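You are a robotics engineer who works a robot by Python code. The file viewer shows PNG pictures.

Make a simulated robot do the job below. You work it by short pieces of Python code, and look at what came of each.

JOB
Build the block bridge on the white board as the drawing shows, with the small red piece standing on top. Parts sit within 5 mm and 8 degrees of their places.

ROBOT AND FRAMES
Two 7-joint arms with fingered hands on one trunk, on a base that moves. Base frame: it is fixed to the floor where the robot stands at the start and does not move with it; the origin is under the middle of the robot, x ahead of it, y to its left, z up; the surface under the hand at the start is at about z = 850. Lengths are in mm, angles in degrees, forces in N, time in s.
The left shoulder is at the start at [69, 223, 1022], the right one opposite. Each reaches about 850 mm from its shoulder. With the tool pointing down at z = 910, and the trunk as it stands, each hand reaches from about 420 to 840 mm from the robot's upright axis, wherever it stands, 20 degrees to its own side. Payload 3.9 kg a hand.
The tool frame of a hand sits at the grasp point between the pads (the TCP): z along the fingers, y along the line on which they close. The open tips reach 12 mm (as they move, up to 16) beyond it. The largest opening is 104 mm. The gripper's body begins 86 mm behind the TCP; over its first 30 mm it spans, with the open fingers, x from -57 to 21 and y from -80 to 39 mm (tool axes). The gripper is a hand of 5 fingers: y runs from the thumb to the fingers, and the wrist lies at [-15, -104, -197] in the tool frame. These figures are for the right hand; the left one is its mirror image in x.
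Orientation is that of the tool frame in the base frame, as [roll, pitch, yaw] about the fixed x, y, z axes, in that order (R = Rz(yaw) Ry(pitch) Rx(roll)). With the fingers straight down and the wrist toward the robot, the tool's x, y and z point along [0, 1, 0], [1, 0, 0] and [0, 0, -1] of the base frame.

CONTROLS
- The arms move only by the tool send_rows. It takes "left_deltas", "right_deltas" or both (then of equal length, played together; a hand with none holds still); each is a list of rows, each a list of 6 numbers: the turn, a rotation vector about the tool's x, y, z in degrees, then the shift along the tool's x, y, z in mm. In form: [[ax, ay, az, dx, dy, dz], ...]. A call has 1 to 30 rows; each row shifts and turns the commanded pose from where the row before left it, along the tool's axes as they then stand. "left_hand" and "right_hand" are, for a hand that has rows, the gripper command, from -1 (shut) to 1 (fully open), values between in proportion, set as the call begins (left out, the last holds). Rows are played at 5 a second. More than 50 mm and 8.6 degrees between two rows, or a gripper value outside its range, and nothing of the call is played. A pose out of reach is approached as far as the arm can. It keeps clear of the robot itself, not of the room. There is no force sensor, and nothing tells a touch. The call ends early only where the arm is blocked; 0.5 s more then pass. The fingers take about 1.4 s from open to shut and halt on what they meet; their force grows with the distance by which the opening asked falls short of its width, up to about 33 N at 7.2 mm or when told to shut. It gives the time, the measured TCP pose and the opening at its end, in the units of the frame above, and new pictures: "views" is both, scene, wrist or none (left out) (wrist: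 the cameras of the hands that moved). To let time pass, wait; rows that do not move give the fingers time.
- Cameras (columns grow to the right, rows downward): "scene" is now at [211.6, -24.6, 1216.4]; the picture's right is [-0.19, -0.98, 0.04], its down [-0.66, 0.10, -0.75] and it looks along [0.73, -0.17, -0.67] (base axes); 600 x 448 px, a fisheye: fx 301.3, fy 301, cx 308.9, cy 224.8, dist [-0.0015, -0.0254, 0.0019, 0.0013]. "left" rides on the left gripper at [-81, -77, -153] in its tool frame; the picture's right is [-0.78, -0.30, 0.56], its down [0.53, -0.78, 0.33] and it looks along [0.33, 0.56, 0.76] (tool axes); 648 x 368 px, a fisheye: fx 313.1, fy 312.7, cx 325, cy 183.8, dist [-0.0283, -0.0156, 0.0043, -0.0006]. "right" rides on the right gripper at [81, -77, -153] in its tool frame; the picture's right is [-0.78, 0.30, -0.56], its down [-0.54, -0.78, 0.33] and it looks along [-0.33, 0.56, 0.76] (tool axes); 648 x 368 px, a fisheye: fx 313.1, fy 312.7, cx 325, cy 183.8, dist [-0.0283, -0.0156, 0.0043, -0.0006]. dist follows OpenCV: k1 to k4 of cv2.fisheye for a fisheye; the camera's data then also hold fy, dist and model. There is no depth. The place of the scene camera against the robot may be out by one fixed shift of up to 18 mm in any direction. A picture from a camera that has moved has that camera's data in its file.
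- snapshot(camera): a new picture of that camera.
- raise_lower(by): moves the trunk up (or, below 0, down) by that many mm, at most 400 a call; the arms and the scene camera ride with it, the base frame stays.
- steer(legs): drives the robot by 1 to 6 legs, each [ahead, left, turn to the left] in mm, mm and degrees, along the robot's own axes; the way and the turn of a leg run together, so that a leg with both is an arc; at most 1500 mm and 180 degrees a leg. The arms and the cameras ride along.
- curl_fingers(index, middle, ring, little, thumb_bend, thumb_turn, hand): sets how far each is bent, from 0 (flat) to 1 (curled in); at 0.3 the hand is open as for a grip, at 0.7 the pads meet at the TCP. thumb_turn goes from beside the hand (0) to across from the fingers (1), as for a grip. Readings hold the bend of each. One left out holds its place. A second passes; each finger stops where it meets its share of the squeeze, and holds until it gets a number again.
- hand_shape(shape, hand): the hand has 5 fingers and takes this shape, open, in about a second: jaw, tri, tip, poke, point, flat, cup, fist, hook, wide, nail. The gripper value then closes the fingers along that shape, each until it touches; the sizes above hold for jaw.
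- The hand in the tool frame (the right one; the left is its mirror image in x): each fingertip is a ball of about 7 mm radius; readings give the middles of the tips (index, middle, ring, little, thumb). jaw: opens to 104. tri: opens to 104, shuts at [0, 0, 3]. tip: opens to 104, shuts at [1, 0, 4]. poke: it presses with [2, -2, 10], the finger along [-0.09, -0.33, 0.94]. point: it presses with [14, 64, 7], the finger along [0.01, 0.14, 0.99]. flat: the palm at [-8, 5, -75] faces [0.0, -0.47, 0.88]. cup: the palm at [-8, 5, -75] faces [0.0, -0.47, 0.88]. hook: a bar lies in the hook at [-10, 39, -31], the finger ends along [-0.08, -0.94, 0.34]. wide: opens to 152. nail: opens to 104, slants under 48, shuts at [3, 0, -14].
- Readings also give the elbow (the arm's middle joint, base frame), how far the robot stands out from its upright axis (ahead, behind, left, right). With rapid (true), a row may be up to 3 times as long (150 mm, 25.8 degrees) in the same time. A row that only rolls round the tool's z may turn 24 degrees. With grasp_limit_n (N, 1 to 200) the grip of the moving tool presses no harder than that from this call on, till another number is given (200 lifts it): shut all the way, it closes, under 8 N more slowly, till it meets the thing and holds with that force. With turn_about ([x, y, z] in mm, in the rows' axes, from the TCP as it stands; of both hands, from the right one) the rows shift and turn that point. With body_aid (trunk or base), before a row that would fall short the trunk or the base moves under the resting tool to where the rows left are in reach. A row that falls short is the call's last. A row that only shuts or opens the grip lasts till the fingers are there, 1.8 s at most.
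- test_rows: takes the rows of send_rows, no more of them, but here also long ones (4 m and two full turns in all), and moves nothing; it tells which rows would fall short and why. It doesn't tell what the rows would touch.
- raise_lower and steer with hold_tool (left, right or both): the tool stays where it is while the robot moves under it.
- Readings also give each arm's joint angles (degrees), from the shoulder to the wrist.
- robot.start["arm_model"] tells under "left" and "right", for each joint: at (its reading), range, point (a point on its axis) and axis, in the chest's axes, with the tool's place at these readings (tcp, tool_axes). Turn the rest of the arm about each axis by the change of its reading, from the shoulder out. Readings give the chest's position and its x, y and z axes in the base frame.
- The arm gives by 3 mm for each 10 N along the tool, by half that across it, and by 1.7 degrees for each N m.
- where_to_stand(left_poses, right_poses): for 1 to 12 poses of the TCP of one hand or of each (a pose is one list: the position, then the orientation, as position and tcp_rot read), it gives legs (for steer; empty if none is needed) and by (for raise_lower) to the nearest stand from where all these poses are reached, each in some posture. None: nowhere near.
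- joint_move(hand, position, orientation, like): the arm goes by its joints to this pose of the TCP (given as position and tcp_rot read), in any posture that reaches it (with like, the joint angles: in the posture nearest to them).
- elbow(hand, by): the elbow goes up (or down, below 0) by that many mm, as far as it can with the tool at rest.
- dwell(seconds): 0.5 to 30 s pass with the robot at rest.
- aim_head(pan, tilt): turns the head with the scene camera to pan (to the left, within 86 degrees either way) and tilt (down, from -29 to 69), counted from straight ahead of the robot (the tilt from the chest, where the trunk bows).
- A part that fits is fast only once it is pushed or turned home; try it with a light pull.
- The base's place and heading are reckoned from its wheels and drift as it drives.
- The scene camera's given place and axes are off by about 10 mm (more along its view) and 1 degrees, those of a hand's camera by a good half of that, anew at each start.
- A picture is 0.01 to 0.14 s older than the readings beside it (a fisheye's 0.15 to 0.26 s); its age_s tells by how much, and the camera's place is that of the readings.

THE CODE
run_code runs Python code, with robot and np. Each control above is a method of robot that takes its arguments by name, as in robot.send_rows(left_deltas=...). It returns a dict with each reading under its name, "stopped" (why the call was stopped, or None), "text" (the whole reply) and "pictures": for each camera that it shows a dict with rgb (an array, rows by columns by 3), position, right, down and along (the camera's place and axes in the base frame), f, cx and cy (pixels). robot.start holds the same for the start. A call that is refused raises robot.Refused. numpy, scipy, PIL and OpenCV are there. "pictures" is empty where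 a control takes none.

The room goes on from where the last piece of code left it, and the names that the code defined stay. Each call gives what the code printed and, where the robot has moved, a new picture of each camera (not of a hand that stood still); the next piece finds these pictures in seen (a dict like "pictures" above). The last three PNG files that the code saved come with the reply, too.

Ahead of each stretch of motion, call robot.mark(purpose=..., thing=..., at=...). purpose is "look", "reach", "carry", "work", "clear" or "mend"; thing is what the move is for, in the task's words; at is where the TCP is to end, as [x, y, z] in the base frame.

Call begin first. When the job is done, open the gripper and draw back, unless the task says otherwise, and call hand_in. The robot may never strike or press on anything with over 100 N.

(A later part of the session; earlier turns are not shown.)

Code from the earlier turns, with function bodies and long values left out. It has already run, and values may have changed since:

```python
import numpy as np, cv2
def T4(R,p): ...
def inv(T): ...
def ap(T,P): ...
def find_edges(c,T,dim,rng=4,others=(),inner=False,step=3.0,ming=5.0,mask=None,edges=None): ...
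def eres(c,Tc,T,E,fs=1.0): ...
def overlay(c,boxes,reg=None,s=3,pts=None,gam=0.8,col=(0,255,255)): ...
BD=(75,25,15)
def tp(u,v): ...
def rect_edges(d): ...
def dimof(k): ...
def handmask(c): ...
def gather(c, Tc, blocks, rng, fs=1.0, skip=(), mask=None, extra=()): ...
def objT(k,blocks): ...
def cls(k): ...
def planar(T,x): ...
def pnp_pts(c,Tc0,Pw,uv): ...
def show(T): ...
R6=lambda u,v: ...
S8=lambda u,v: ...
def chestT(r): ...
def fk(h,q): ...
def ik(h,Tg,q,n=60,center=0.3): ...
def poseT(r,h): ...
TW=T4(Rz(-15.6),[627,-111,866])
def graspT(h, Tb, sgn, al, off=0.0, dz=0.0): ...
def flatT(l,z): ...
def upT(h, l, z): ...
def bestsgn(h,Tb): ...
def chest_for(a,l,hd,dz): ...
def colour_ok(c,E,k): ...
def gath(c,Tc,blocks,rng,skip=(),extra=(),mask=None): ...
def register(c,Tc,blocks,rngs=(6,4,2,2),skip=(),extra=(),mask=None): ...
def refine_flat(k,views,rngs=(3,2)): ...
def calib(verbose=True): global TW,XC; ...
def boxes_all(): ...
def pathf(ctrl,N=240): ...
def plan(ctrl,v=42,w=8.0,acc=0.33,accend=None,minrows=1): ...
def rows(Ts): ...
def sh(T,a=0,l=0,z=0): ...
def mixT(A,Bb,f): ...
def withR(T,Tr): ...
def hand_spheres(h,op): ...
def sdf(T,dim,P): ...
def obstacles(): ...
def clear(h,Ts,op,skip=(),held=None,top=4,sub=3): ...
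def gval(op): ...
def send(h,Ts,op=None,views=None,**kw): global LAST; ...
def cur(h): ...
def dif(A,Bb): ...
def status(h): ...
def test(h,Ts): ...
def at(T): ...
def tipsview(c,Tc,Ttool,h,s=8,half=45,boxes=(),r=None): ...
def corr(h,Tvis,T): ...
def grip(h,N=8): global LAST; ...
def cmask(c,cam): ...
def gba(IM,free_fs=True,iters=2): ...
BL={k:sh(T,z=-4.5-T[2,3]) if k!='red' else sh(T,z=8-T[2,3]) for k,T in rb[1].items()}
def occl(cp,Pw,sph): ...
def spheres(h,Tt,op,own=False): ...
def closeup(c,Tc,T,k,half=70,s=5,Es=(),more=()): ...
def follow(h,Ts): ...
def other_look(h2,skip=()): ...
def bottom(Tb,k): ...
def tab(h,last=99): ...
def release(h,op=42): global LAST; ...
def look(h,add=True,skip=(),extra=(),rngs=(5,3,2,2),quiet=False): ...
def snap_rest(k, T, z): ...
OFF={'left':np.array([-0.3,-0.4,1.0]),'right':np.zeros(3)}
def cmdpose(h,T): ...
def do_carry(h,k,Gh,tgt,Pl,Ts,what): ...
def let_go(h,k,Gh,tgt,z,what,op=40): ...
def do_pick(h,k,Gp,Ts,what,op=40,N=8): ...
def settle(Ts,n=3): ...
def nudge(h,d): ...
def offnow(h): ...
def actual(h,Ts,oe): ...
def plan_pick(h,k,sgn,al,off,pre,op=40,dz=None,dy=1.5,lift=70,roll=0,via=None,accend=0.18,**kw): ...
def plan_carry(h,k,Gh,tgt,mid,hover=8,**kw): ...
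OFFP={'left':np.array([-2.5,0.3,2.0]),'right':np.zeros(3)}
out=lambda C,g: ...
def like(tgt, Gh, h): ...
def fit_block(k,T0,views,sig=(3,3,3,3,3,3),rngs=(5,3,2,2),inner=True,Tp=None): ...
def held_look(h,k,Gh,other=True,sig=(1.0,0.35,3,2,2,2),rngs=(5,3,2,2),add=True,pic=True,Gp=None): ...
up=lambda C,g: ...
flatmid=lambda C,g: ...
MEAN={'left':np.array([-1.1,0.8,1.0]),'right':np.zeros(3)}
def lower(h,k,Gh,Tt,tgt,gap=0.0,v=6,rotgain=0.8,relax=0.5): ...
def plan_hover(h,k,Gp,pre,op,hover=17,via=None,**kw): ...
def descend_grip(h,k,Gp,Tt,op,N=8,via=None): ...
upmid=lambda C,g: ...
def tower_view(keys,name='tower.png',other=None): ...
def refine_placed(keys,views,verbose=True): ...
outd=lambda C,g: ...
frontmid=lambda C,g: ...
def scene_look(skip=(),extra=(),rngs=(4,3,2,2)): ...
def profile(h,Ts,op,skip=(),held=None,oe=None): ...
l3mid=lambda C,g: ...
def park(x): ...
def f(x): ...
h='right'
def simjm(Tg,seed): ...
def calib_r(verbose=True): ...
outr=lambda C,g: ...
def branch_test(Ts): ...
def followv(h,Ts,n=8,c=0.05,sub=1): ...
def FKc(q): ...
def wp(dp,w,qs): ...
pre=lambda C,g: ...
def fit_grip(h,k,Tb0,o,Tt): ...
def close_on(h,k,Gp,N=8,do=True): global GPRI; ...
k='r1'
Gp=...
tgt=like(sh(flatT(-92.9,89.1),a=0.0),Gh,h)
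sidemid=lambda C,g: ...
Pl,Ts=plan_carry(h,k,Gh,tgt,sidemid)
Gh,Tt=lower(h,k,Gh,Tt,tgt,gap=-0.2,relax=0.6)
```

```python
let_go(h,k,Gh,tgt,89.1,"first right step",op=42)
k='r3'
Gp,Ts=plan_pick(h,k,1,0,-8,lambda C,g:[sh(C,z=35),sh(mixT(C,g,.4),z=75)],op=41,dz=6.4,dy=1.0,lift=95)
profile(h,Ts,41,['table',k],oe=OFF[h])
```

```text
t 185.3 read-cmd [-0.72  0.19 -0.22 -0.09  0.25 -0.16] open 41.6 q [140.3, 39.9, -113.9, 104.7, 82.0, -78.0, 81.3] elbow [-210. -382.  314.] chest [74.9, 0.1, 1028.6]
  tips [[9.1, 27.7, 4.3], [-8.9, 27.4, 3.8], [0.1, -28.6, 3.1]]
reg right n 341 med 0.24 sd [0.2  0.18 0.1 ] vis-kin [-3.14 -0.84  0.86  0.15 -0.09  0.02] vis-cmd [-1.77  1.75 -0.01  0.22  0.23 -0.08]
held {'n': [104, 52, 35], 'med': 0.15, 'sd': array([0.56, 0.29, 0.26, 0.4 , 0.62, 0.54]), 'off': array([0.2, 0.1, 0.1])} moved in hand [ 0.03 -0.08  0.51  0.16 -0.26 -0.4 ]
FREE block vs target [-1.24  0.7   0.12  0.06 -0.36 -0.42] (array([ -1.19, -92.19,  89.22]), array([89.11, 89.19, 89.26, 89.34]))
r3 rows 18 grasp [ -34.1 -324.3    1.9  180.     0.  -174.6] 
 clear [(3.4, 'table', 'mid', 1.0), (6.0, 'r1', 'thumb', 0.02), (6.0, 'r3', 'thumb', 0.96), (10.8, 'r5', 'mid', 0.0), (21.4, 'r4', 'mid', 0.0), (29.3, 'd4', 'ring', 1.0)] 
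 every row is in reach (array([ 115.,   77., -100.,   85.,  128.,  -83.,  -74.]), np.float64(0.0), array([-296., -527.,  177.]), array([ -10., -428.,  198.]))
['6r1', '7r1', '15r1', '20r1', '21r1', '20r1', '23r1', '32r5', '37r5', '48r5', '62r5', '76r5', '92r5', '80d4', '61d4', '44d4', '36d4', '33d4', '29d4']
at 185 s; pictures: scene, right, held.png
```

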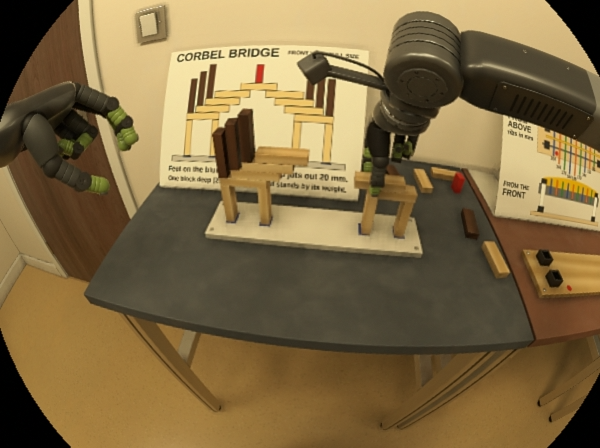

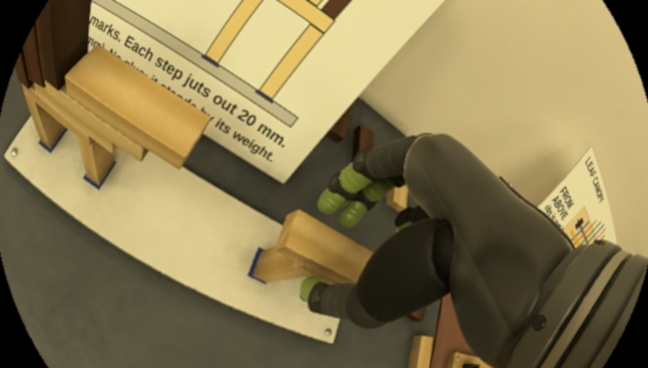

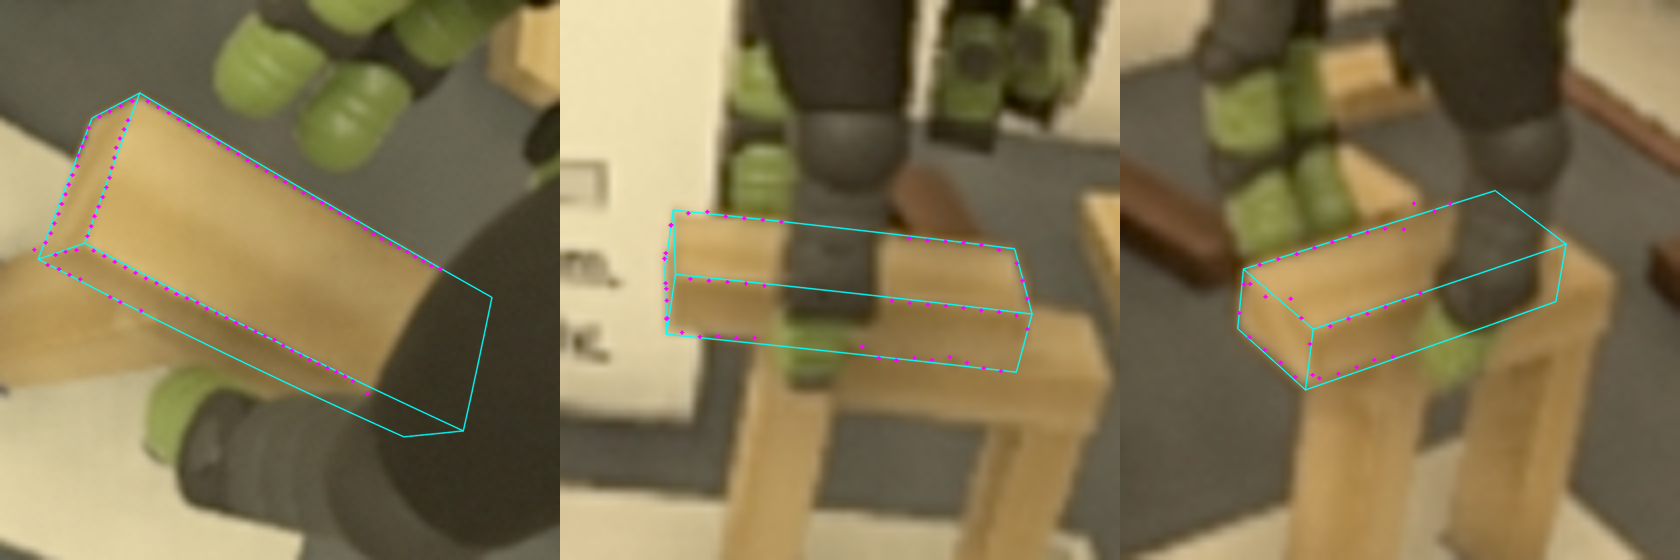

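```python
Gh=do_pick(h,k,Gp,Ts,"light block for the second right step",op=41)
tgt=like(sh(flatT(-73.0,104.0),a=-0.3),Gh,h)
OFFP['right']=np.array([-0.6,1.5,0.7]); MEAN['right']=np.array([-1.0,1.2,0.7])
Pl,Ts=plan_carry(h,k,Gh,tgt,sidemid)
profile(h,Ts,25,[k,'table'],(Gh,BD))
```

```text
read vs grasp [-0.2  -1.42 -1.38  0.09  0.11  0.03]
t 191.3 read-cmd [ 0.73 -0.29 -0.48  0.09  0.11  0.03] open 20.6 q [122.0, 77.4, -107.3, 85.4, 129.6, -81.6, -74.2] elbow [-295. -526.  185.] chest [75.3, -1.8, 1030.0]
  tips [[9.5, 15.5, 3.6], [-8.9, 16.0, 4.0], [0.1, -21.4, 3.5]]
reg right n 176 med 0.21 sd [0.61 0.43 0.47] vis-kin [-1.03  3.32  1.5  -0.05  0.05 -0.19] vis-cmd [ 0.25  2.41 -0.04  0.08  0.07 -0.09]
tool vs grasp [-0.55  1.21 -0.93  0.08  0.07 -0.09]
{'n': [100], 'med': 0.11, 'sd': array([0.36, 0.1 , 0.19, 0.13, 0.18, 0.29]), 'off': array([0.])} block moved [ 0.86 -1.8  -0.12 -0.23 -0.04  0.48] 
 in hand [   6.9   -4.1    5.6 -179.7   -0.1   -0.6] tips on block [[2.4, -19.7, 2.1], [-16.0, -20.0, 1.7], [-6.6, 17.3, 2.0]]
rows 18 place [  3.7 -79.9 117.1 179.7  -0.1  89.4] 
 clear [(7.9, 'r1', 'held', 1.0), (11.0, 'r1', 'thumb', 1.0), (22.3, 'd4', 'held', 0.0), (22.5, 'r5', 'held', 1.0), (25.6, 'r5', 'thumb', 1.0), (27.1, 'table', 'held', 0.0), (29.8, 'table', 'idx', 0.0)] 
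 at place [(6.5, 'r1', 'thumb', 1.0), (19.5, 'r5', 'thumb', 1.0), (33.3, 'r4', 'thumb', 1.0)] 
 every row is in reach (array([ 135.,   41., -104.,  102.,   80.,  -83.,   76.]), np.float64(0.0), array([-199., -382.,  298.]), array([-101.,  -96.,  321.]))
['18d4', '19d4', '22d4', '47d4', '82d4', '104d4', '102r5', '91r5', '80r5', '69r5', '56r1', '47r1', '45r1', '45r1', '43r1', '38r1', '26r1', '13r1', '8r1']
at 191 s; pictures: scene, right, grip.png
```

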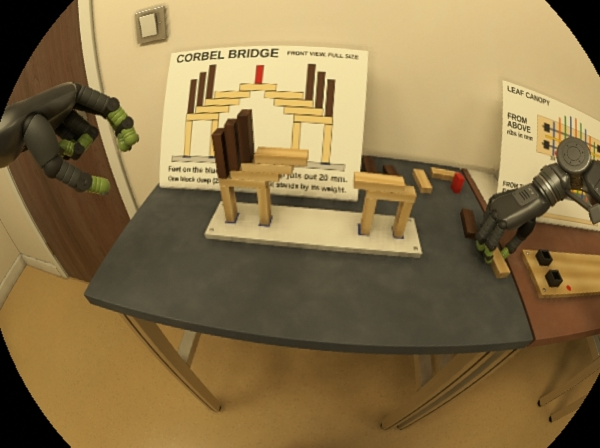

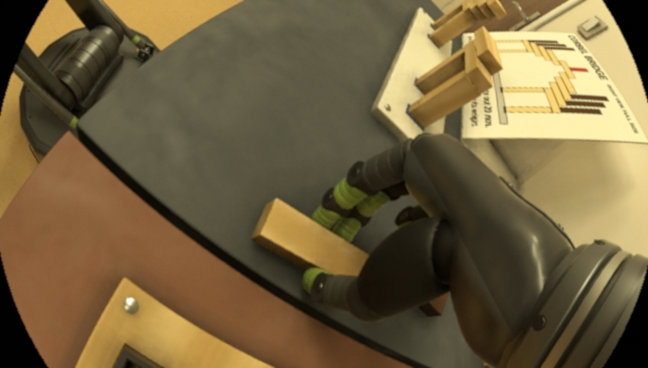

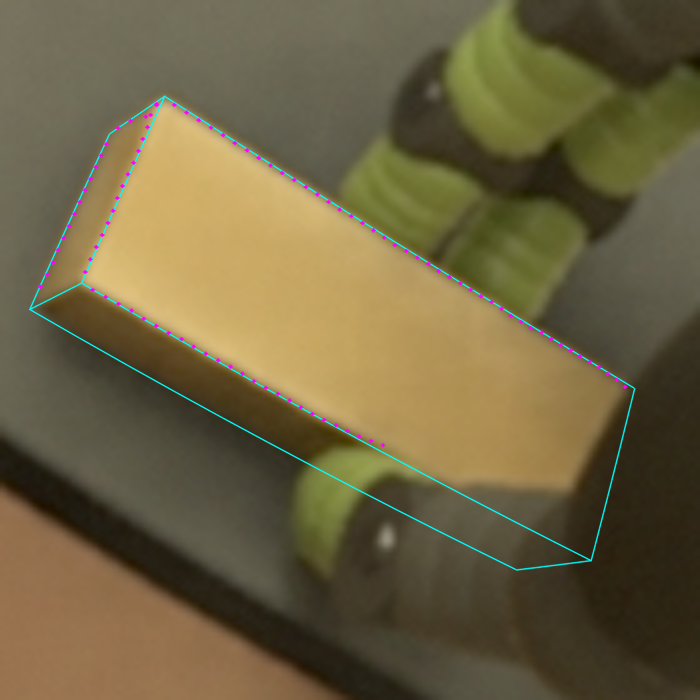

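```python
Gh,Tt=do_carry(h,k,Gh,tgt,Pl,Ts,"second right step"); print(show(Gh))
```

```text
t 196.5 read-cmd [ 0.96 -0.11 -0.07  0.02 -0.19  0.25] open 19.3 q [142.3, 39.5, -114.0, 102.8, 83.8, -76.9, 77.1] elbow [-214. -382.  325.] chest [74.8, 1.0, 1030.5]
  tips [[9.5, 15.5, 3.6], [-8.9, 16.0, 4.0], [-0.1, -20.2, 2.2]]
reg right n 340 med 0.16 sd [0.16 0.19 0.12] vis-kin [-2.34  1.14 -0.72  0.14 -0.06  0.15] vis-cmd [-0.38  1.11  0.56  0.26 -0.14  0.32]
held {'n': [127, 54, 44], 'med': 0.19, 'sd': array([0.5 , 0.31, 0.25, 0.38, 0.55, 0.47]), 'off': array([0.6, 0.1, 0.2])} moved in hand [ 2.99 -0.3  -1.48 -0.46 -0.94  1.48]
block vs target [ 3.18 -0.69  6.4  -0.2  -1.07  1.8 ] (array([  3.02, -73.72, 110.4 ]), array([110.02, 110.31, 110.49, 110.78]))
[  6.6  -1.2   7.1 179.4  -0.5  -2.1]
at 196 s; pictures: scene, right, held.png
```

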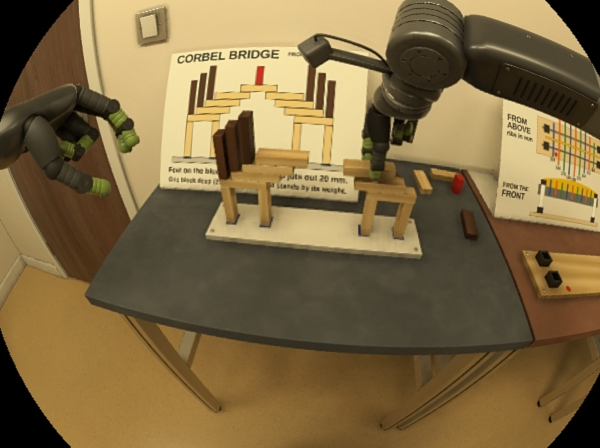

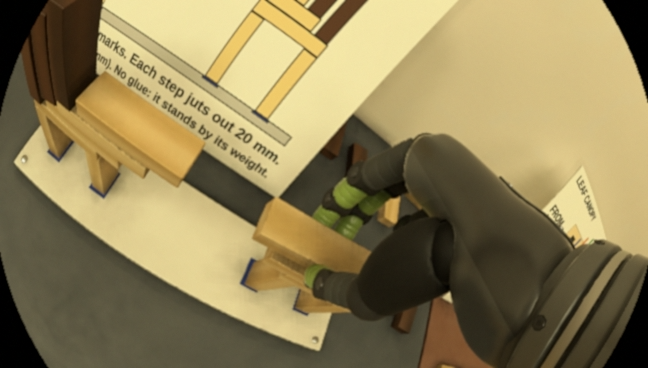

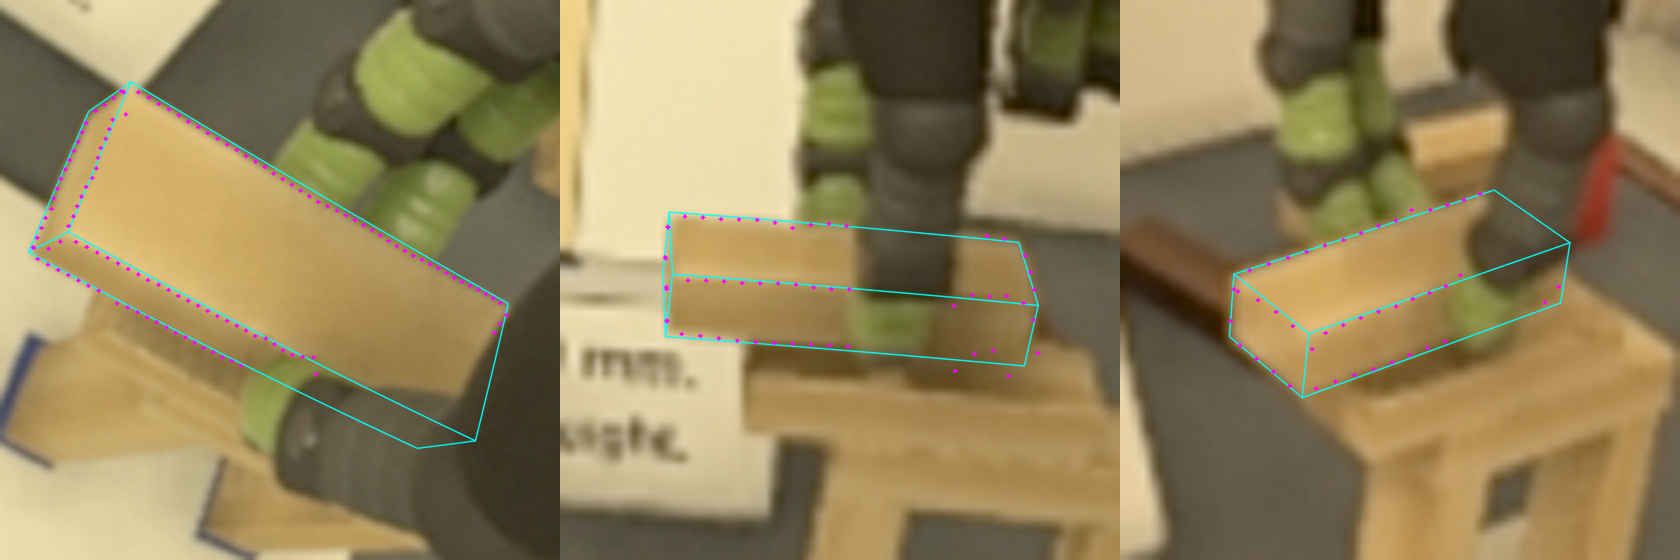

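```python
o,Tt,Tb=held_look(h,k,Gh,add=False,pic=False,sig=(1.0,0.8,3,2,2,2)); Gh=inv(Tt)@Tb; print(dif(tgt,Tb)); GPRI=Gh.copy()
Gh,Tt=lower(h,k,Gh,Tt,tgt,gap=0.1,relax=0.4,v=5)
```

```text
reg right n 339 med 0.16 sd [0.17 0.19 0.12] vis-kin [-2.33  1.16 -0.73  0.13 -0.06  0.15] vis-cmd [-0.37  1.13  0.55  0.26 -0.13  0.32]
held {'n': [126, 53, 45], 'med': 0.14, 'sd': array([0.49, 0.4 , 0.26, 0.37, 0.53, 0.45]), 'off': array([0.5, 0.1, 0.1])} moved in hand [ 0.16 -0.1   0.01 -0.74 -0.02 -0.36]
[ 3.36 -0.78  6.4  -0.95 -1.08  1.45]
t 198.1 read-cmd [-0.72  1.23 -1.87 -0.32  0.06  0.12] open 19.5 q [141.6, 39.0, -114.0, 102.9, 84.1, -77.5, 79.1] elbow [-214. -378.  324.] chest [74.8, 1.0, 1030.5]
  tips [[9.5, 15.5, 3.6], [-8.9, 16.0, 4.0], [-0.1, -20.2, 2.2]]
reg right n 328 med 0.17 sd [0.15 0.17 0.1 ] vis-kin [-2.1   0.47  1.46  0.15 -0.11 -0.02] vis-cmd [-0.4   1.88  0.12 -0.22  0.04  0.03]
held {'n': [115, 42, 38], 'med': 0.19, 'sd': array([0.58, 0.28, 0.24, 0.4 , 0.57, 0.49]), 'off': array([0.5, 0.1, 0.2])} moved in hand [-0.37 -0.37  0.41  0.23 -0.61  0.68]
block vs target [-0.14  0.3   0.03 -0.44 -0.65  0.68] (array([ -0.35, -72.76, 104.03]), array([103.6 , 103.88, 104.18, 104.46]))
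at 198 s; pictures: scene, right, held.png
```

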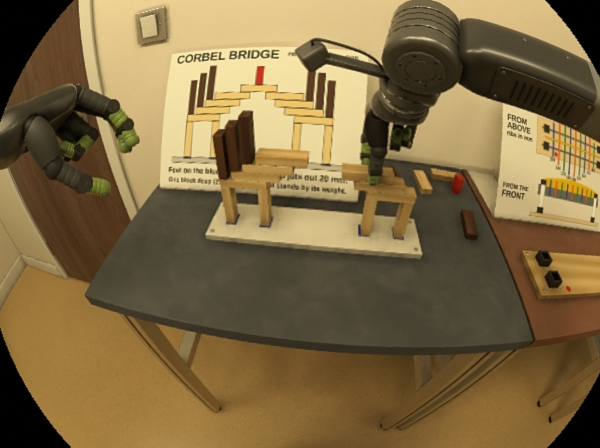

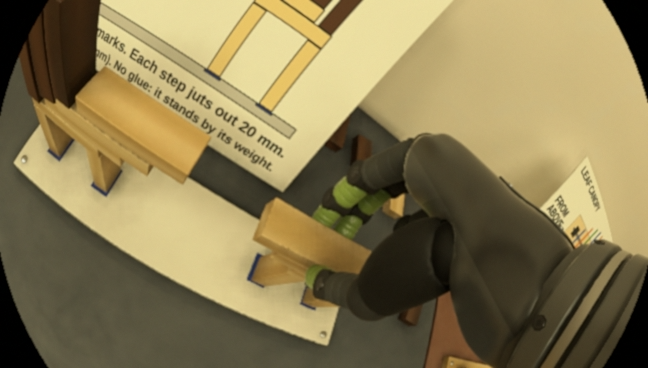

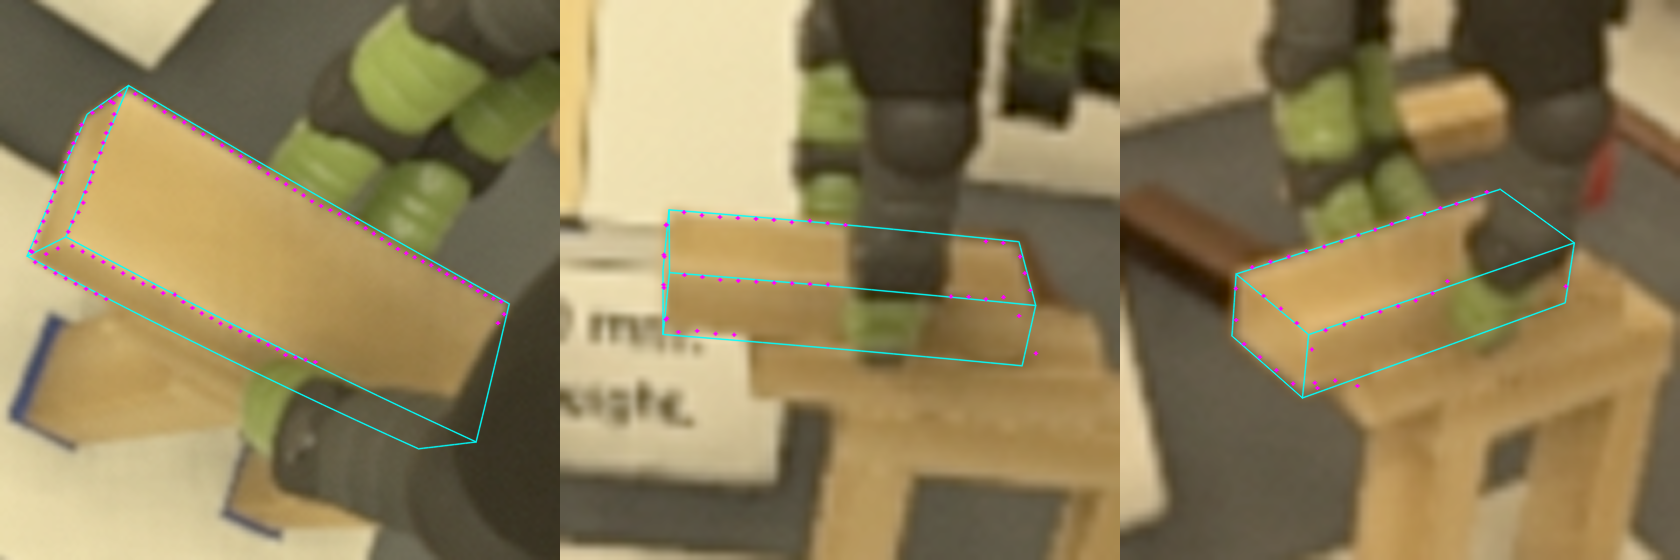

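```python
let_go(h,k,Gh,tgt,104.0,"second right step",op=42)
k='d4'
Gp,Ts=plan_pick(h,k,1,10,12,lambda C,g:[sh(C,z=38),sh(mixT(C,g,.4),z=85)],op=41,dz=7.3,dy=1.0,lift=100)
profile(h,Ts,41,['table',k],oe=OFF[h])
```

```text
t 199.8 read-cmd [-0.72  1.23 -1.77 -0.32  0.06  0.12] open 40.9 q [141.6, 39.0, -114.0, 102.9, 84.1, -77.4, 79.1] elbow [-214. -378.  324.] chest [74.8, 1.0, 1030.5]
  tips [[8.1, 28.3, 4.2], [-9.7, 28.3, 4.4], [-1.0, -29.1, 3.0]]
reg right n 324 med 0.18 sd [0.16 0.18 0.11] vis-kin [-2.15  0.45  1.54  0.15 -0.11 -0.02] vis-cmd [-0.42  1.91  0.18 -0.21  0.04  0.04]
held {'n': [132, 46, 42], 'med': 0.15, 'sd': array([0.53, 0.27, 0.21, 0.4 , 0.56, 0.46]), 'off': array([0.3, 0.1, 0.2])} moved in hand [-0.33  0.42  0.04  0.03 -0.21 -0.12]
FREE block vs target [-0.49  0.76  0.13 -0.4  -0.86  0.56] (array([ -0.68, -72.29, 104.13]), array([103.68, 104.06, 104.21, 104.58]))
d4 rows 17 grasp [  39.3 -296.4    2.8  180.    10.   170.9] 
 clear [(3.0, 'table', 'idx', 1.0), (5.5, 'r3', 'thumb', 0.02), (6.0, 'd4', 'thumb', 0.96), (10.1, 'r1', 'thumb', 0.0), (22.3, 'r5', 'thumb', 0.0), (35.2, 'r4', 'mid', 0.0)] 
 every row is in reach (array([ 115.,   73., -100.,   84.,  121.,  -65.,  -64.]), np.float64(0.0), array([-277., -513.,  183.]), array([   3., -398.,  199.]))
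['6r3', '6r3', '16r3', '22r3', '29r3', '33r3', '41r3', '46r1', '51r5', '56r5', '66r5', '76r5', '86r5', '92board', '80jig', '71jig', '67jig', '65jig']
at 200 s; pictures: scene, right, held.png
```

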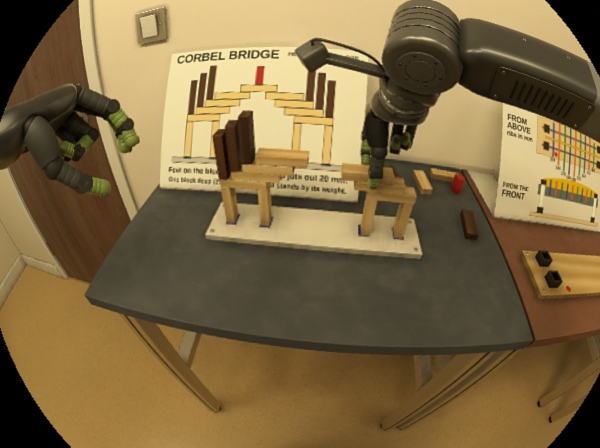

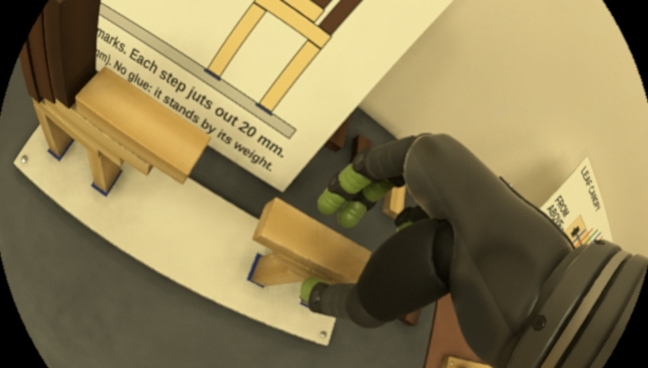

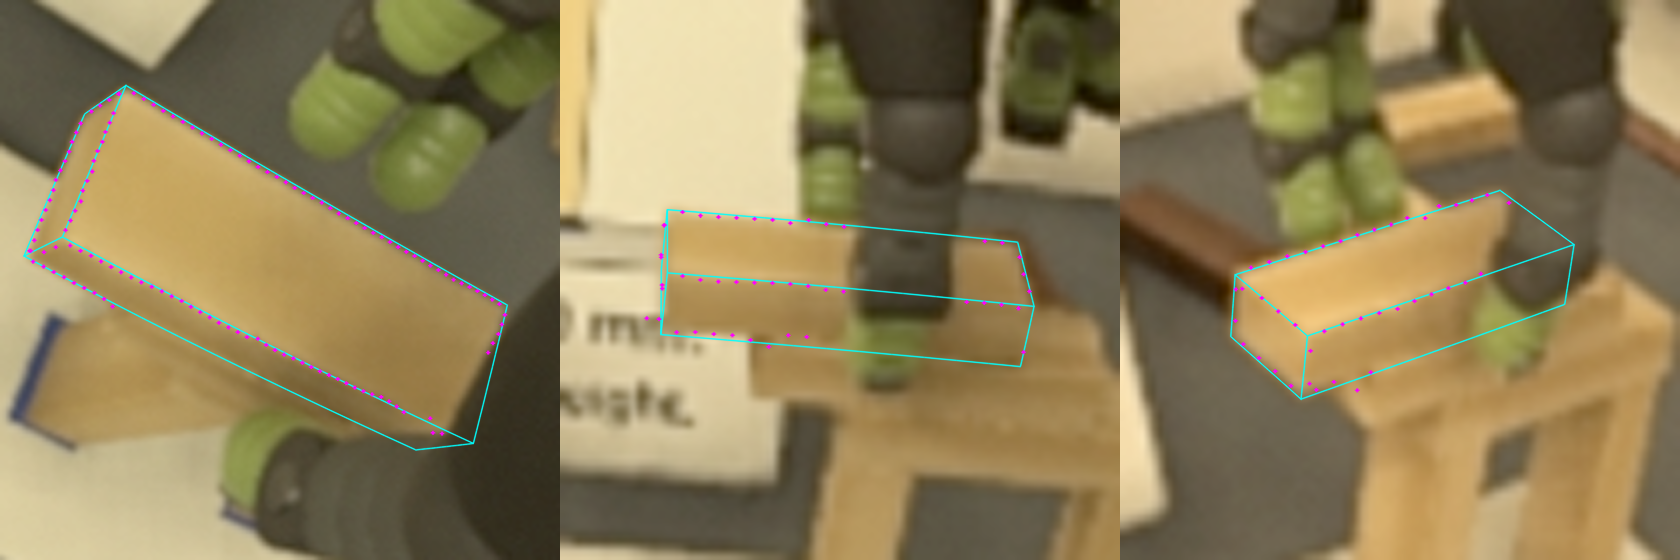

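```python
Gp,Ts=plan_pick(h,k,1,12,12,lambda C,g:[sh(C,z=38),sh(mixT(C,g,.4),z=85)],op=41,dz=7.4,dy=1.0,lift=100)
Gh=do_pick(h,k,Gp,Ts,"dark block for the right top counterweight",op=41)
tgt=upT(h,-102.5,119.0)
OFFP['right']=np.array([-0.2,1.0,0.3]); MEAN['right']=np.array([-0.1,0.7,0.2])
upmidr=lambda C,g:[sh(C,z=55),sh(mixT(C,g,.2),z=105,l=-15),sh(mixT(C,g,.7),z=90,l=-25),sh(g,z=45,l=-14),sh(g,z=25)]
Pl,Ts=plan_carry(h,k,Gh,tgt,upmidr)
profile(h,Ts,25,[k,'table'],(Gh,BD)); print(followv(h,Ts))
```

```text
d4 rows 17 grasp [  39.3 -296.4    2.9  180.    12.   170.9] 
 clear [(2.8, 'table', 'idx', 1.0), (5.5, 'r3', 'thumb', 0.02), (6.0, 'd4', 'thumb', 0.98), (10.1, 'r1', 'thumb', 0.0), (22.3, 'r5', 'thumb', 0.0), (35.2, 'r4', 'mid', 0.0)] 
 every row is in reach (array([ 115.,   74., -101.,   86.,  119.,  -63.,  -64.]), np.float64(0.0), array([-282., -516.,  183.]), array([  -4., -397.,  198.]))
read vs grasp [-0.1  -2.24 -0.18  0.13  0.18 -0.23]
t 205.4 read-cmd [ 0.71 -0.72  0.92  0.13  0.18 -0.23] open 18.3 q [119.3, 73.9, -105.3, 86.3, 120.5, -62.4, -63.3] elbow [-284. -516.  189.] chest [74.6, -0.7, 1033.6]
  tips [[8.5, 15.3, 4.7], [-8.3, 15.1, 4.5], [0.6, -20.5, 3.3]]
reg right n 98 med 0.13 sd [1.04 1.48 0.35] vis-kin [-1.39  0.54 -1.19  0.67 -0.39  0.29] vis-cmd [ 0.73  1.08  2.8   0.09  0.37 -0.09]
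tool vs grasp [-0.07 -0.12  1.9   0.09  0.37 -0.09]
{'n': [85], 'med': 0.21, 'sd': array([0.37, 0.1 , 0.29, 0.23, 0.21, 0.29]), 'off': array([0.])} block moved [ 0.95 -2.   -0.06 -0.04 -0.01  0.52] 
 in hand [-11.1  -2.7  11.8 179.9  11.6  -0.6] tips on block [[20.5, -18.2, 3.1], [4.1, -17.8, 6.6], [13.4, 17.7, 6.0]]
rows 20 place [   2.8 -111.9  169.8 -177.   -78.4   87. ] 
 clear [(8.0, 'r3', 'held', 1.0), (22.9, 'r1', 'held', 1.0), (26.8, 'table', 'held', 0.0), (32.2, 'table', 'idx', 0.0), (37.5, 'r5', 'held', 1.0), (41.5, 'r1', 'lit', 1.0), (43.1, 'r3', 'mid', 1.0)] 
 at place [(35.1, 'r1', 'lit', 1.0), (37.6, 'r3', 'mid', 1.0), (40.1, 'r5', 'lit', 1.0)] 
 every row is in reach (array([ 119.,   79., -102.,  115.,   99.,  -13.,   79.]), np.float64(0.0), array([-305., -533.,  184.]), array([-101., -309.,  204.]))
['60sign2', '60sign2', '62sign2', '71sign2', '87sign2', '102r5', '100r5', '99r5', '100r5', '100r5', '97r5', '90r5', '80r5', '72r5', '66r1', '58r1', '46r3', '38r3', '27r3', '13r3', '8r3']
[[120, -63, -63], [121, -65, -62], [123, -69, -58], [126, -72, -51], [129, -73, -45], [131, -73, -39], [133, -72, -32], [135, -70, -25], [136, -67, -18], [137, -63, -11], [137, -59, -3], [138, -53, 5], [137, -48, 13], [135, -41, 22], [132, -35, 32], [126, -27, 45], [117, -21, 60], [104, -16, 76], [100, -14, 79], [100, -13, 79]]
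at 205 s; pictures: scene, right, grip.png
```

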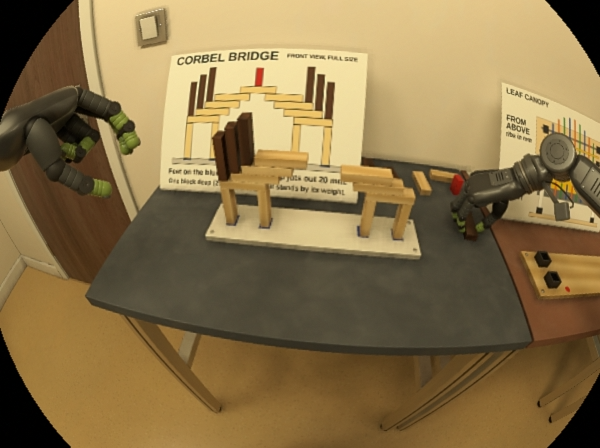

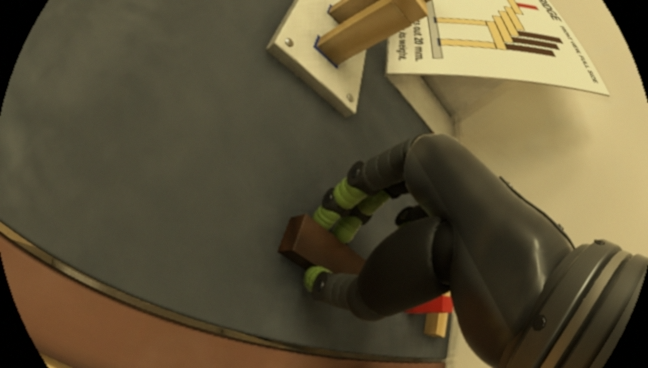

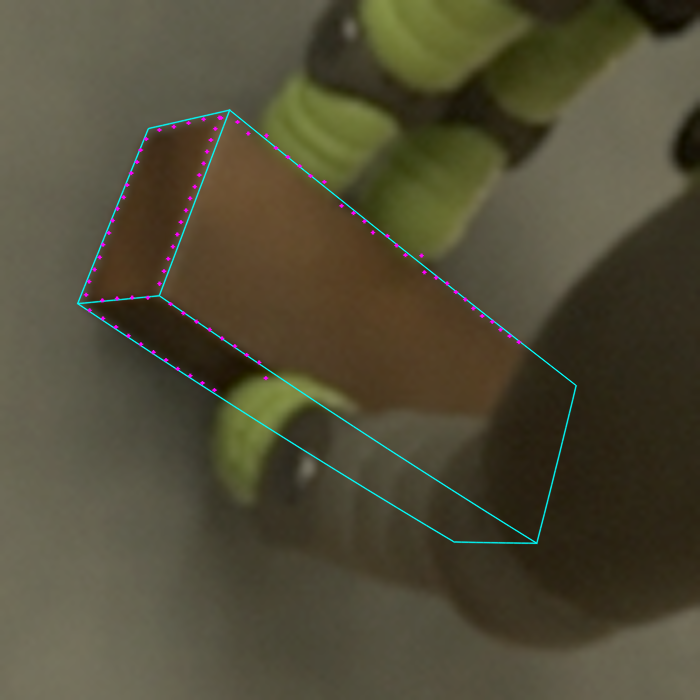

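```python
robot.mark(purpose="carry",thing="dark block upright on the second right step",at=at(Pl))
LAST=robot.elbow(hand='right',by=-60); status(h)
Pl,Ts=plan_carry(h,k,Gh,tgt,upmidr); print(followv(h,Ts)[-3:])
Gh,Tt=do_carry(h,k,Gh,tgt,Pl,Ts,"dark block upright on the second right step"); print(show(Gh))
```

```text
t 207.1 read-cmd [ 1.95  1.18  2.32  0.13  0.18 -0.23] open 18.2 q [84.7, 72.7, -59.6, 86.6, 107.7, -72.8, -58.1] elbow [-273. -513.  135.] chest [75.6, -0.3, 1028.2]
  tips [[8.5, 15.3, 4.7], [-8.7, 16.0, 3.6], [0.6, -20.5, 3.3]]
rows 20 place [   2.8 -111.9  169.8 -177.   -78.4   87. ] 
 clear [(8.0, 'r3', 'held', 1.0), (22.9, 'r1', 'held', 1.0), (26.2, 'table', 'held', 0.0), (31.6, 'table', 'idx', 0.0), (37.5, 'r5', 'held', 1.0), (41.5, 'r1', 'lit', 1.0), (43.1, 'r3', 'mid', 1.0)] 
 at place [(35.1, 'r1', 'lit', 1.0), (37.6, 'r3', 'mid', 1.0), (40.1, 'r5', 'lit', 1.0)] 
 every row is in reach (array([ 87.,  78., -64., 115.,  93., -21.,  82.]), np.float64(0.0), array([-300., -530.,  145.]), array([-101., -309.,  204.]))
[[97, -24, 80], [94, -22, 82], [93, -21, 82]]
t 211.7 read-cmd [ 0.04  1.43  1.15 -0.17  0.25 -0.04] open 17.9 q [84.7, 77.8, -62.3, 115.5, 90.7, -21.3, 84.2] elbow [-299. -529.  148.] chest [73.8, -0.3, 1032.1]
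  tips [[8.5, 15.3, 4.7], [-8.7, 16.0, 3.6], [-0.9, -20.4, 3.1]]
reg right n 292 med 0.24 sd [0.64 0.54 0.29] vis-kin [-2.37  1.63 -1.45 -0.07 -0.21 -0.01] vis-cmd [-0.3   3.54 -0.29 -0.12  0.23  0.01]
held {'n': [83, 61, 64], 'med': 0.16, 'sd': array([0.5 , 0.23, 0.28, 0.38, 0.45, 0.32]), 'off': array([0.4, 0.1, 0.1])} moved in hand [ 1.05 -0.82 -0.22 -0.43 -1.7   0.25]
block vs target [ 0.9   1.69  7.18 -0.55 -1.47  0.26] (array([   1.86, -101.16,  126.19]), array([125.8 , 125.94, 126.44, 126.59]))
[-11.5  -1.6  11.1 179.8  11.2  -2.4]
at 212 s; pictures: scene, right, held.png
```

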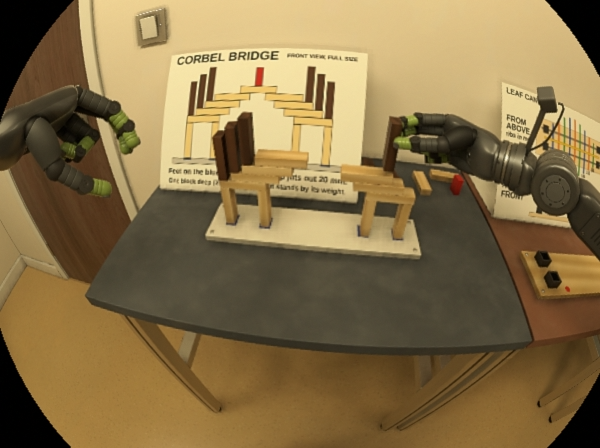

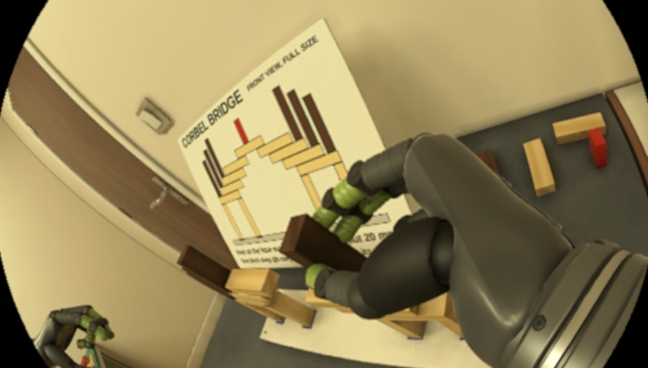

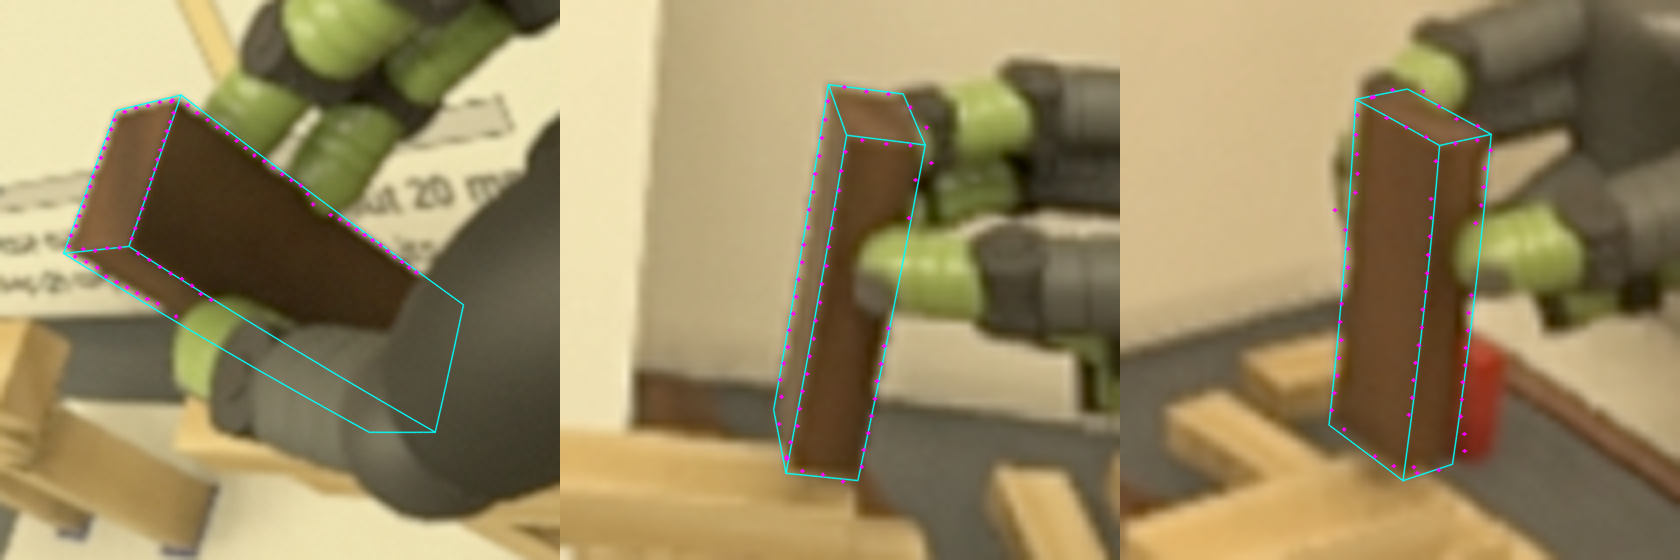

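```python
MEAN['right']=np.array([-0.2,1.6,0.2])
Gh,Tt=lower(h,k,Gh,Tt,tgt,gap=-0.2,relax=0.45,v=5)
```

```text
t 213.4 read-cmd [-0.06  2.24  0.64 -0.22 -0.16  0.18] open 18.0 q [83.7, 78.3, -62.5, 115.6, 91.9, -20.4, 83.5] elbow [-302. -531.  143.] chest [73.8, -0.3, 1032.1]
  tips [[9.2, 14.9, 5.6], [-8.7, 16.0, 3.6], [0.4, -20.2, 2.5]]
reg right n 293 med 0.23 sd [0.67 0.54 0.3 ] vis-kin [-1.68  0.42 -0.72  0.01 -0.1  -0.09] vis-cmd [-0.16  2.52 -0.22 -0.2  -0.04  0.15]
held {'n': [82, 62, 61], 'med': 0.16, 'sd': array([0.52, 0.23, 0.29, 0.38, 0.46, 0.33]), 'off': array([0.5, 0.2, 0.1])} moved in hand [-0.05 -0.12  0.57 -0.25  1.49 -0.14]
block vs target [ 0.09 -0.3   0.42 -0.43  0.93  0.05] (array([  -0.51, -103.08,  119.42]), array([119.16, 119.28, 119.57, 119.68]))
at 213 s; pictures: scene, right, held.png
```

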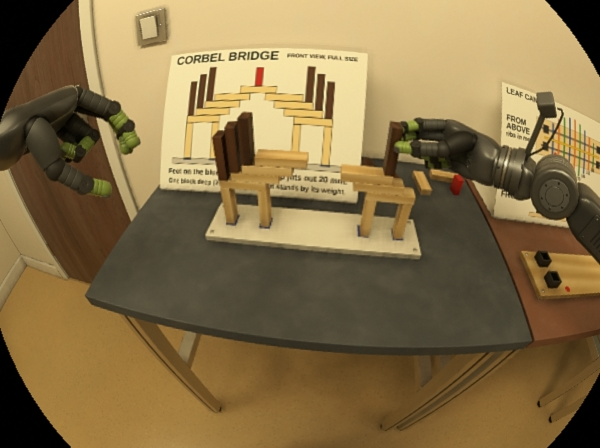

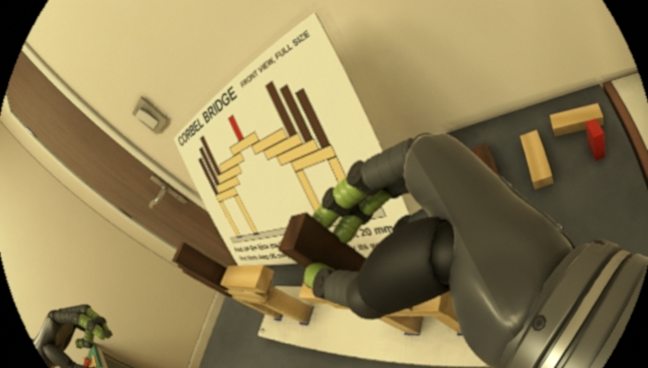

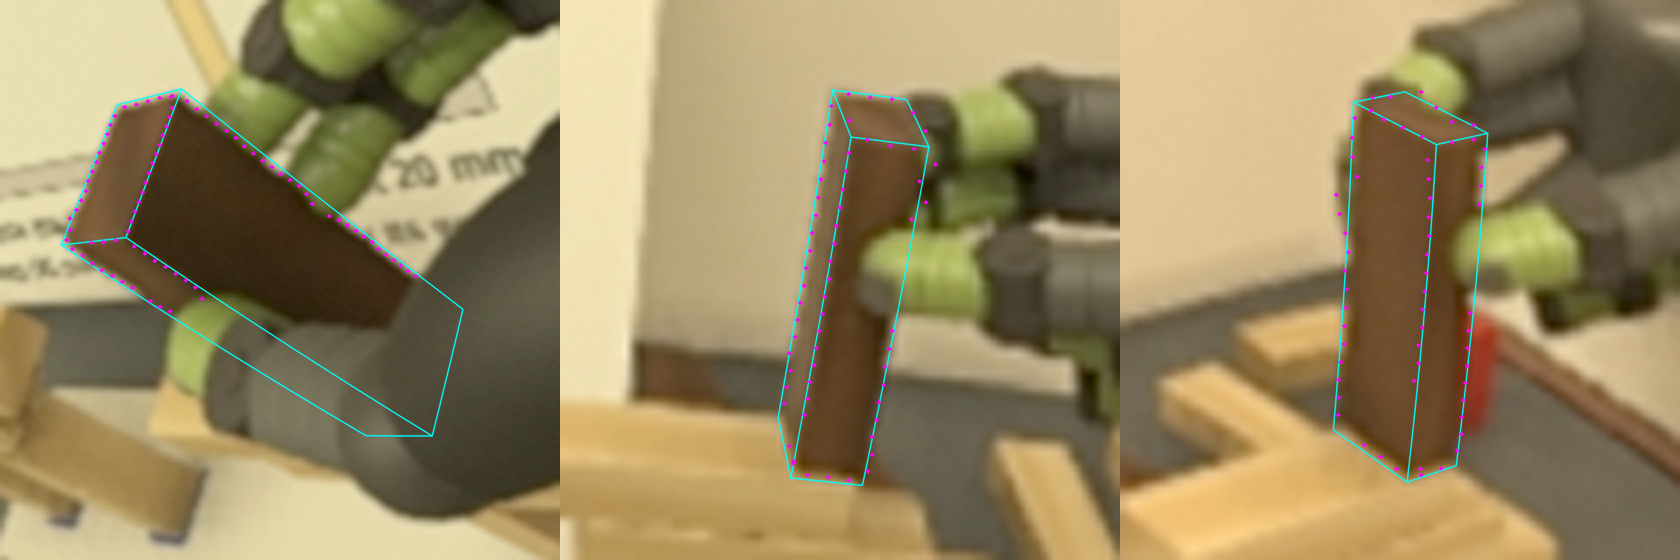

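```python
let_go(h,k,Gh,tgt,119.2,"right top counterweight",op=42)
def armclear(h,Ts,skip=()):
    q=np.array(LAST[h+'_joint angles']);ch=inv(TW)@chestT(LAST);best={};mm=99
    ob=obstacles()
    for i,T in enumerate(Ts):
        q,e,m,ps=ik(h,inv(ch)@T,q,8,0.05); el,wr=ap(ch,ps[3]),ap(ch,ps[5]); mm=min(mm,m)
        P=el+(wr-el)*np.linspace(0,1,12)[:,None]
        for kk,(Tb_,d) in ob.items():
            v=float((sdf(Tb_,d,P)-55).min())
            if kk not in best or v<best[kk][0]: best[kk]=(round(v),kk,i)
    print(' forearm',sorted(best.values())[:3],'joint margin',round(mm))
k='d5'
for al,off,dy,op in [(12,20,0,36),(12,22,-1,34),(10,24,0,36)]:
    G_=graspT(h,BL[k],1,al,off,7.4)@T4(np.eye(3),[0,dy,0]); print(al,off,dy,op,clear(h,[sh(G_,z=25),G_],op,top=5))
Gp=graspT(h,BL[k],1,12,21,7.4)@T4(np.eye(3),[0,-0.3,0])
pre=lambda C,g:[sh(C,l=-32,z=6),sh(mixT(C,g,.3),l=-95,z=45),sh(mixT(C,g,.8),l=-65,z=75)]
Ts=plan_hover(h,k,Gp,pre,38,hover=18,via=lambda g:[sh(g,z=65,l=-15),sh(g,z=38,l=-3)])
profile(h,Ts,40,['table'],oe=OFF[h]); armclear(h,Ts); print(followv(h,Ts))
```

```text
t 215.2 read-cmd [-0.09  2.34  0.74 -0.22 -0.16  0.18] open 42.3 q [83.7, 78.3, -62.5, 115.6, 91.9, -20.5, 83.5] elbow [-302. -531.  143.] chest [73.7, -0.3, 1032.1]
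  tips [[9.1, 28.2, 3.8], [-8.8, 28.8, 4.1], [0.8, -29.2, 2.4]]
reg right n 296 med 0.23 sd [0.76 0.55 0.32] vis-kin [-1.67  0.37 -0.57  0.01 -0.09 -0.09] vis-cmd [-0.16  2.53 -0.07 -0.18 -0.05  0.17]
held {'n': [100, 56, 60], 'med': 0.14, 'sd': array([0.47, 0.23, 0.28, 0.42, 0.45, 0.33]), 'off': array([0.6, 0.2, 0.1])} moved in hand [-0.12 -1.44 -0.87  0.57 -0.6   0.57]
FREE block vs target [-0.03 -1.71 -0.3   0.14  0.32  0.64] (array([  -0.24, -104.12,  118.7 ]), array([118.61, 118.65, 118.75, 118.79]))
12 20 0 36 [(2.8, 'table', 'idx', 1.0), (4.5, 'd5', 'thumb', 1.0), (9.2, 'd6', 'mid', 1.0), (14.8, 'r6', 'thumb', 1.0), (42.8, 'panel', 'idx', 0.0)]
12 22 -1 34 [(2.8, 'table', 'idx', 1.0), (3.5, 'd5', 'idx', 1.0), (11.6, 'd6', 'mid', 1.0), (14.5, 'r6', 'thumb', 1.0), (44.4, 'panel', 'mid', 0.0)]
10 24 0 36 [(3.1, 'table', 'idx', 1.0), (4.5, 'd5', 'thumb', 1.0), (12.2, 'd6', 'mid', 1.0), (14.4, 'r6', 'thumb', 1.0), (42.8, 'panel', 'mid', 0.0)]
d5 rows 21 grasp [ 168.3 -162.3    2.9 -180.    12.  -168.8] 
 clear [(3.5, 'd4', 'thumb', 0.02), (11.4, 'd5', 'idx', 1.0), (16.3, 'd6', 'mid', 1.0), (20.8, 'table', 'idx', 1.0), (22.6, 'r6', 'thumb', 1.0)] 
 down [(2.8, 'table', 'idx', 1.0), (5.8, 'd5', 'thumb', 1.0), (9.6, 'd6', 'mid', 1.0), (13.6, 'r6', 'thumb', 1.0), (43.3, 'panel', 'idx', 0.0)] 
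 right hand would fall short: row 17 (row 17: joint 4 at its end (1 is at the shoulder); short by 21.0 mm and 8.0 degrees; another posture of the arm reaches the last pose; with body_aid the robot looks for a place from which the rows are in reach) (array([ 105.,   21.,  -69.,    8.,  107.,  -91., -101.]), np.float64(0.9), array([-141., -262.,  189.]), array([ 161., -271.,  216.]))
['5d4', '5d4', '18d4', '38d4', '55d4', '68d4', '76r5', '80r5', '86r5', '84sign2', '75sign2', '67sign2', '60sign2', '56sign2', '52sign2', '50sign2', '52sign2', '58sign2', '48d5', '27d5', '16d5', '12d5']
 forearm [(44, 'sign2', 15), (71, 'wall', 21), (82, 'table', 8)] joint margin 5
[[98, -20, 77], [114, -22, 58], [127, -29, 38], [133, -37, 24], [134, -47, 14], [133, -55, 6], [131, -63, -2], [129, -71, -11], [127, -77, -19], [124, -83, -27], [121, -88, -36], [119, -92, -46], [117, -95, -56], [115, -97, -66], [113, -100, -79], [111, -99, -87], [109, -97, -93], [107, -95, -98], [107, -93, -100], [107, -92, -101], [107, -91, -101]]
at 215 s; pictures: scene, right, held.png
```

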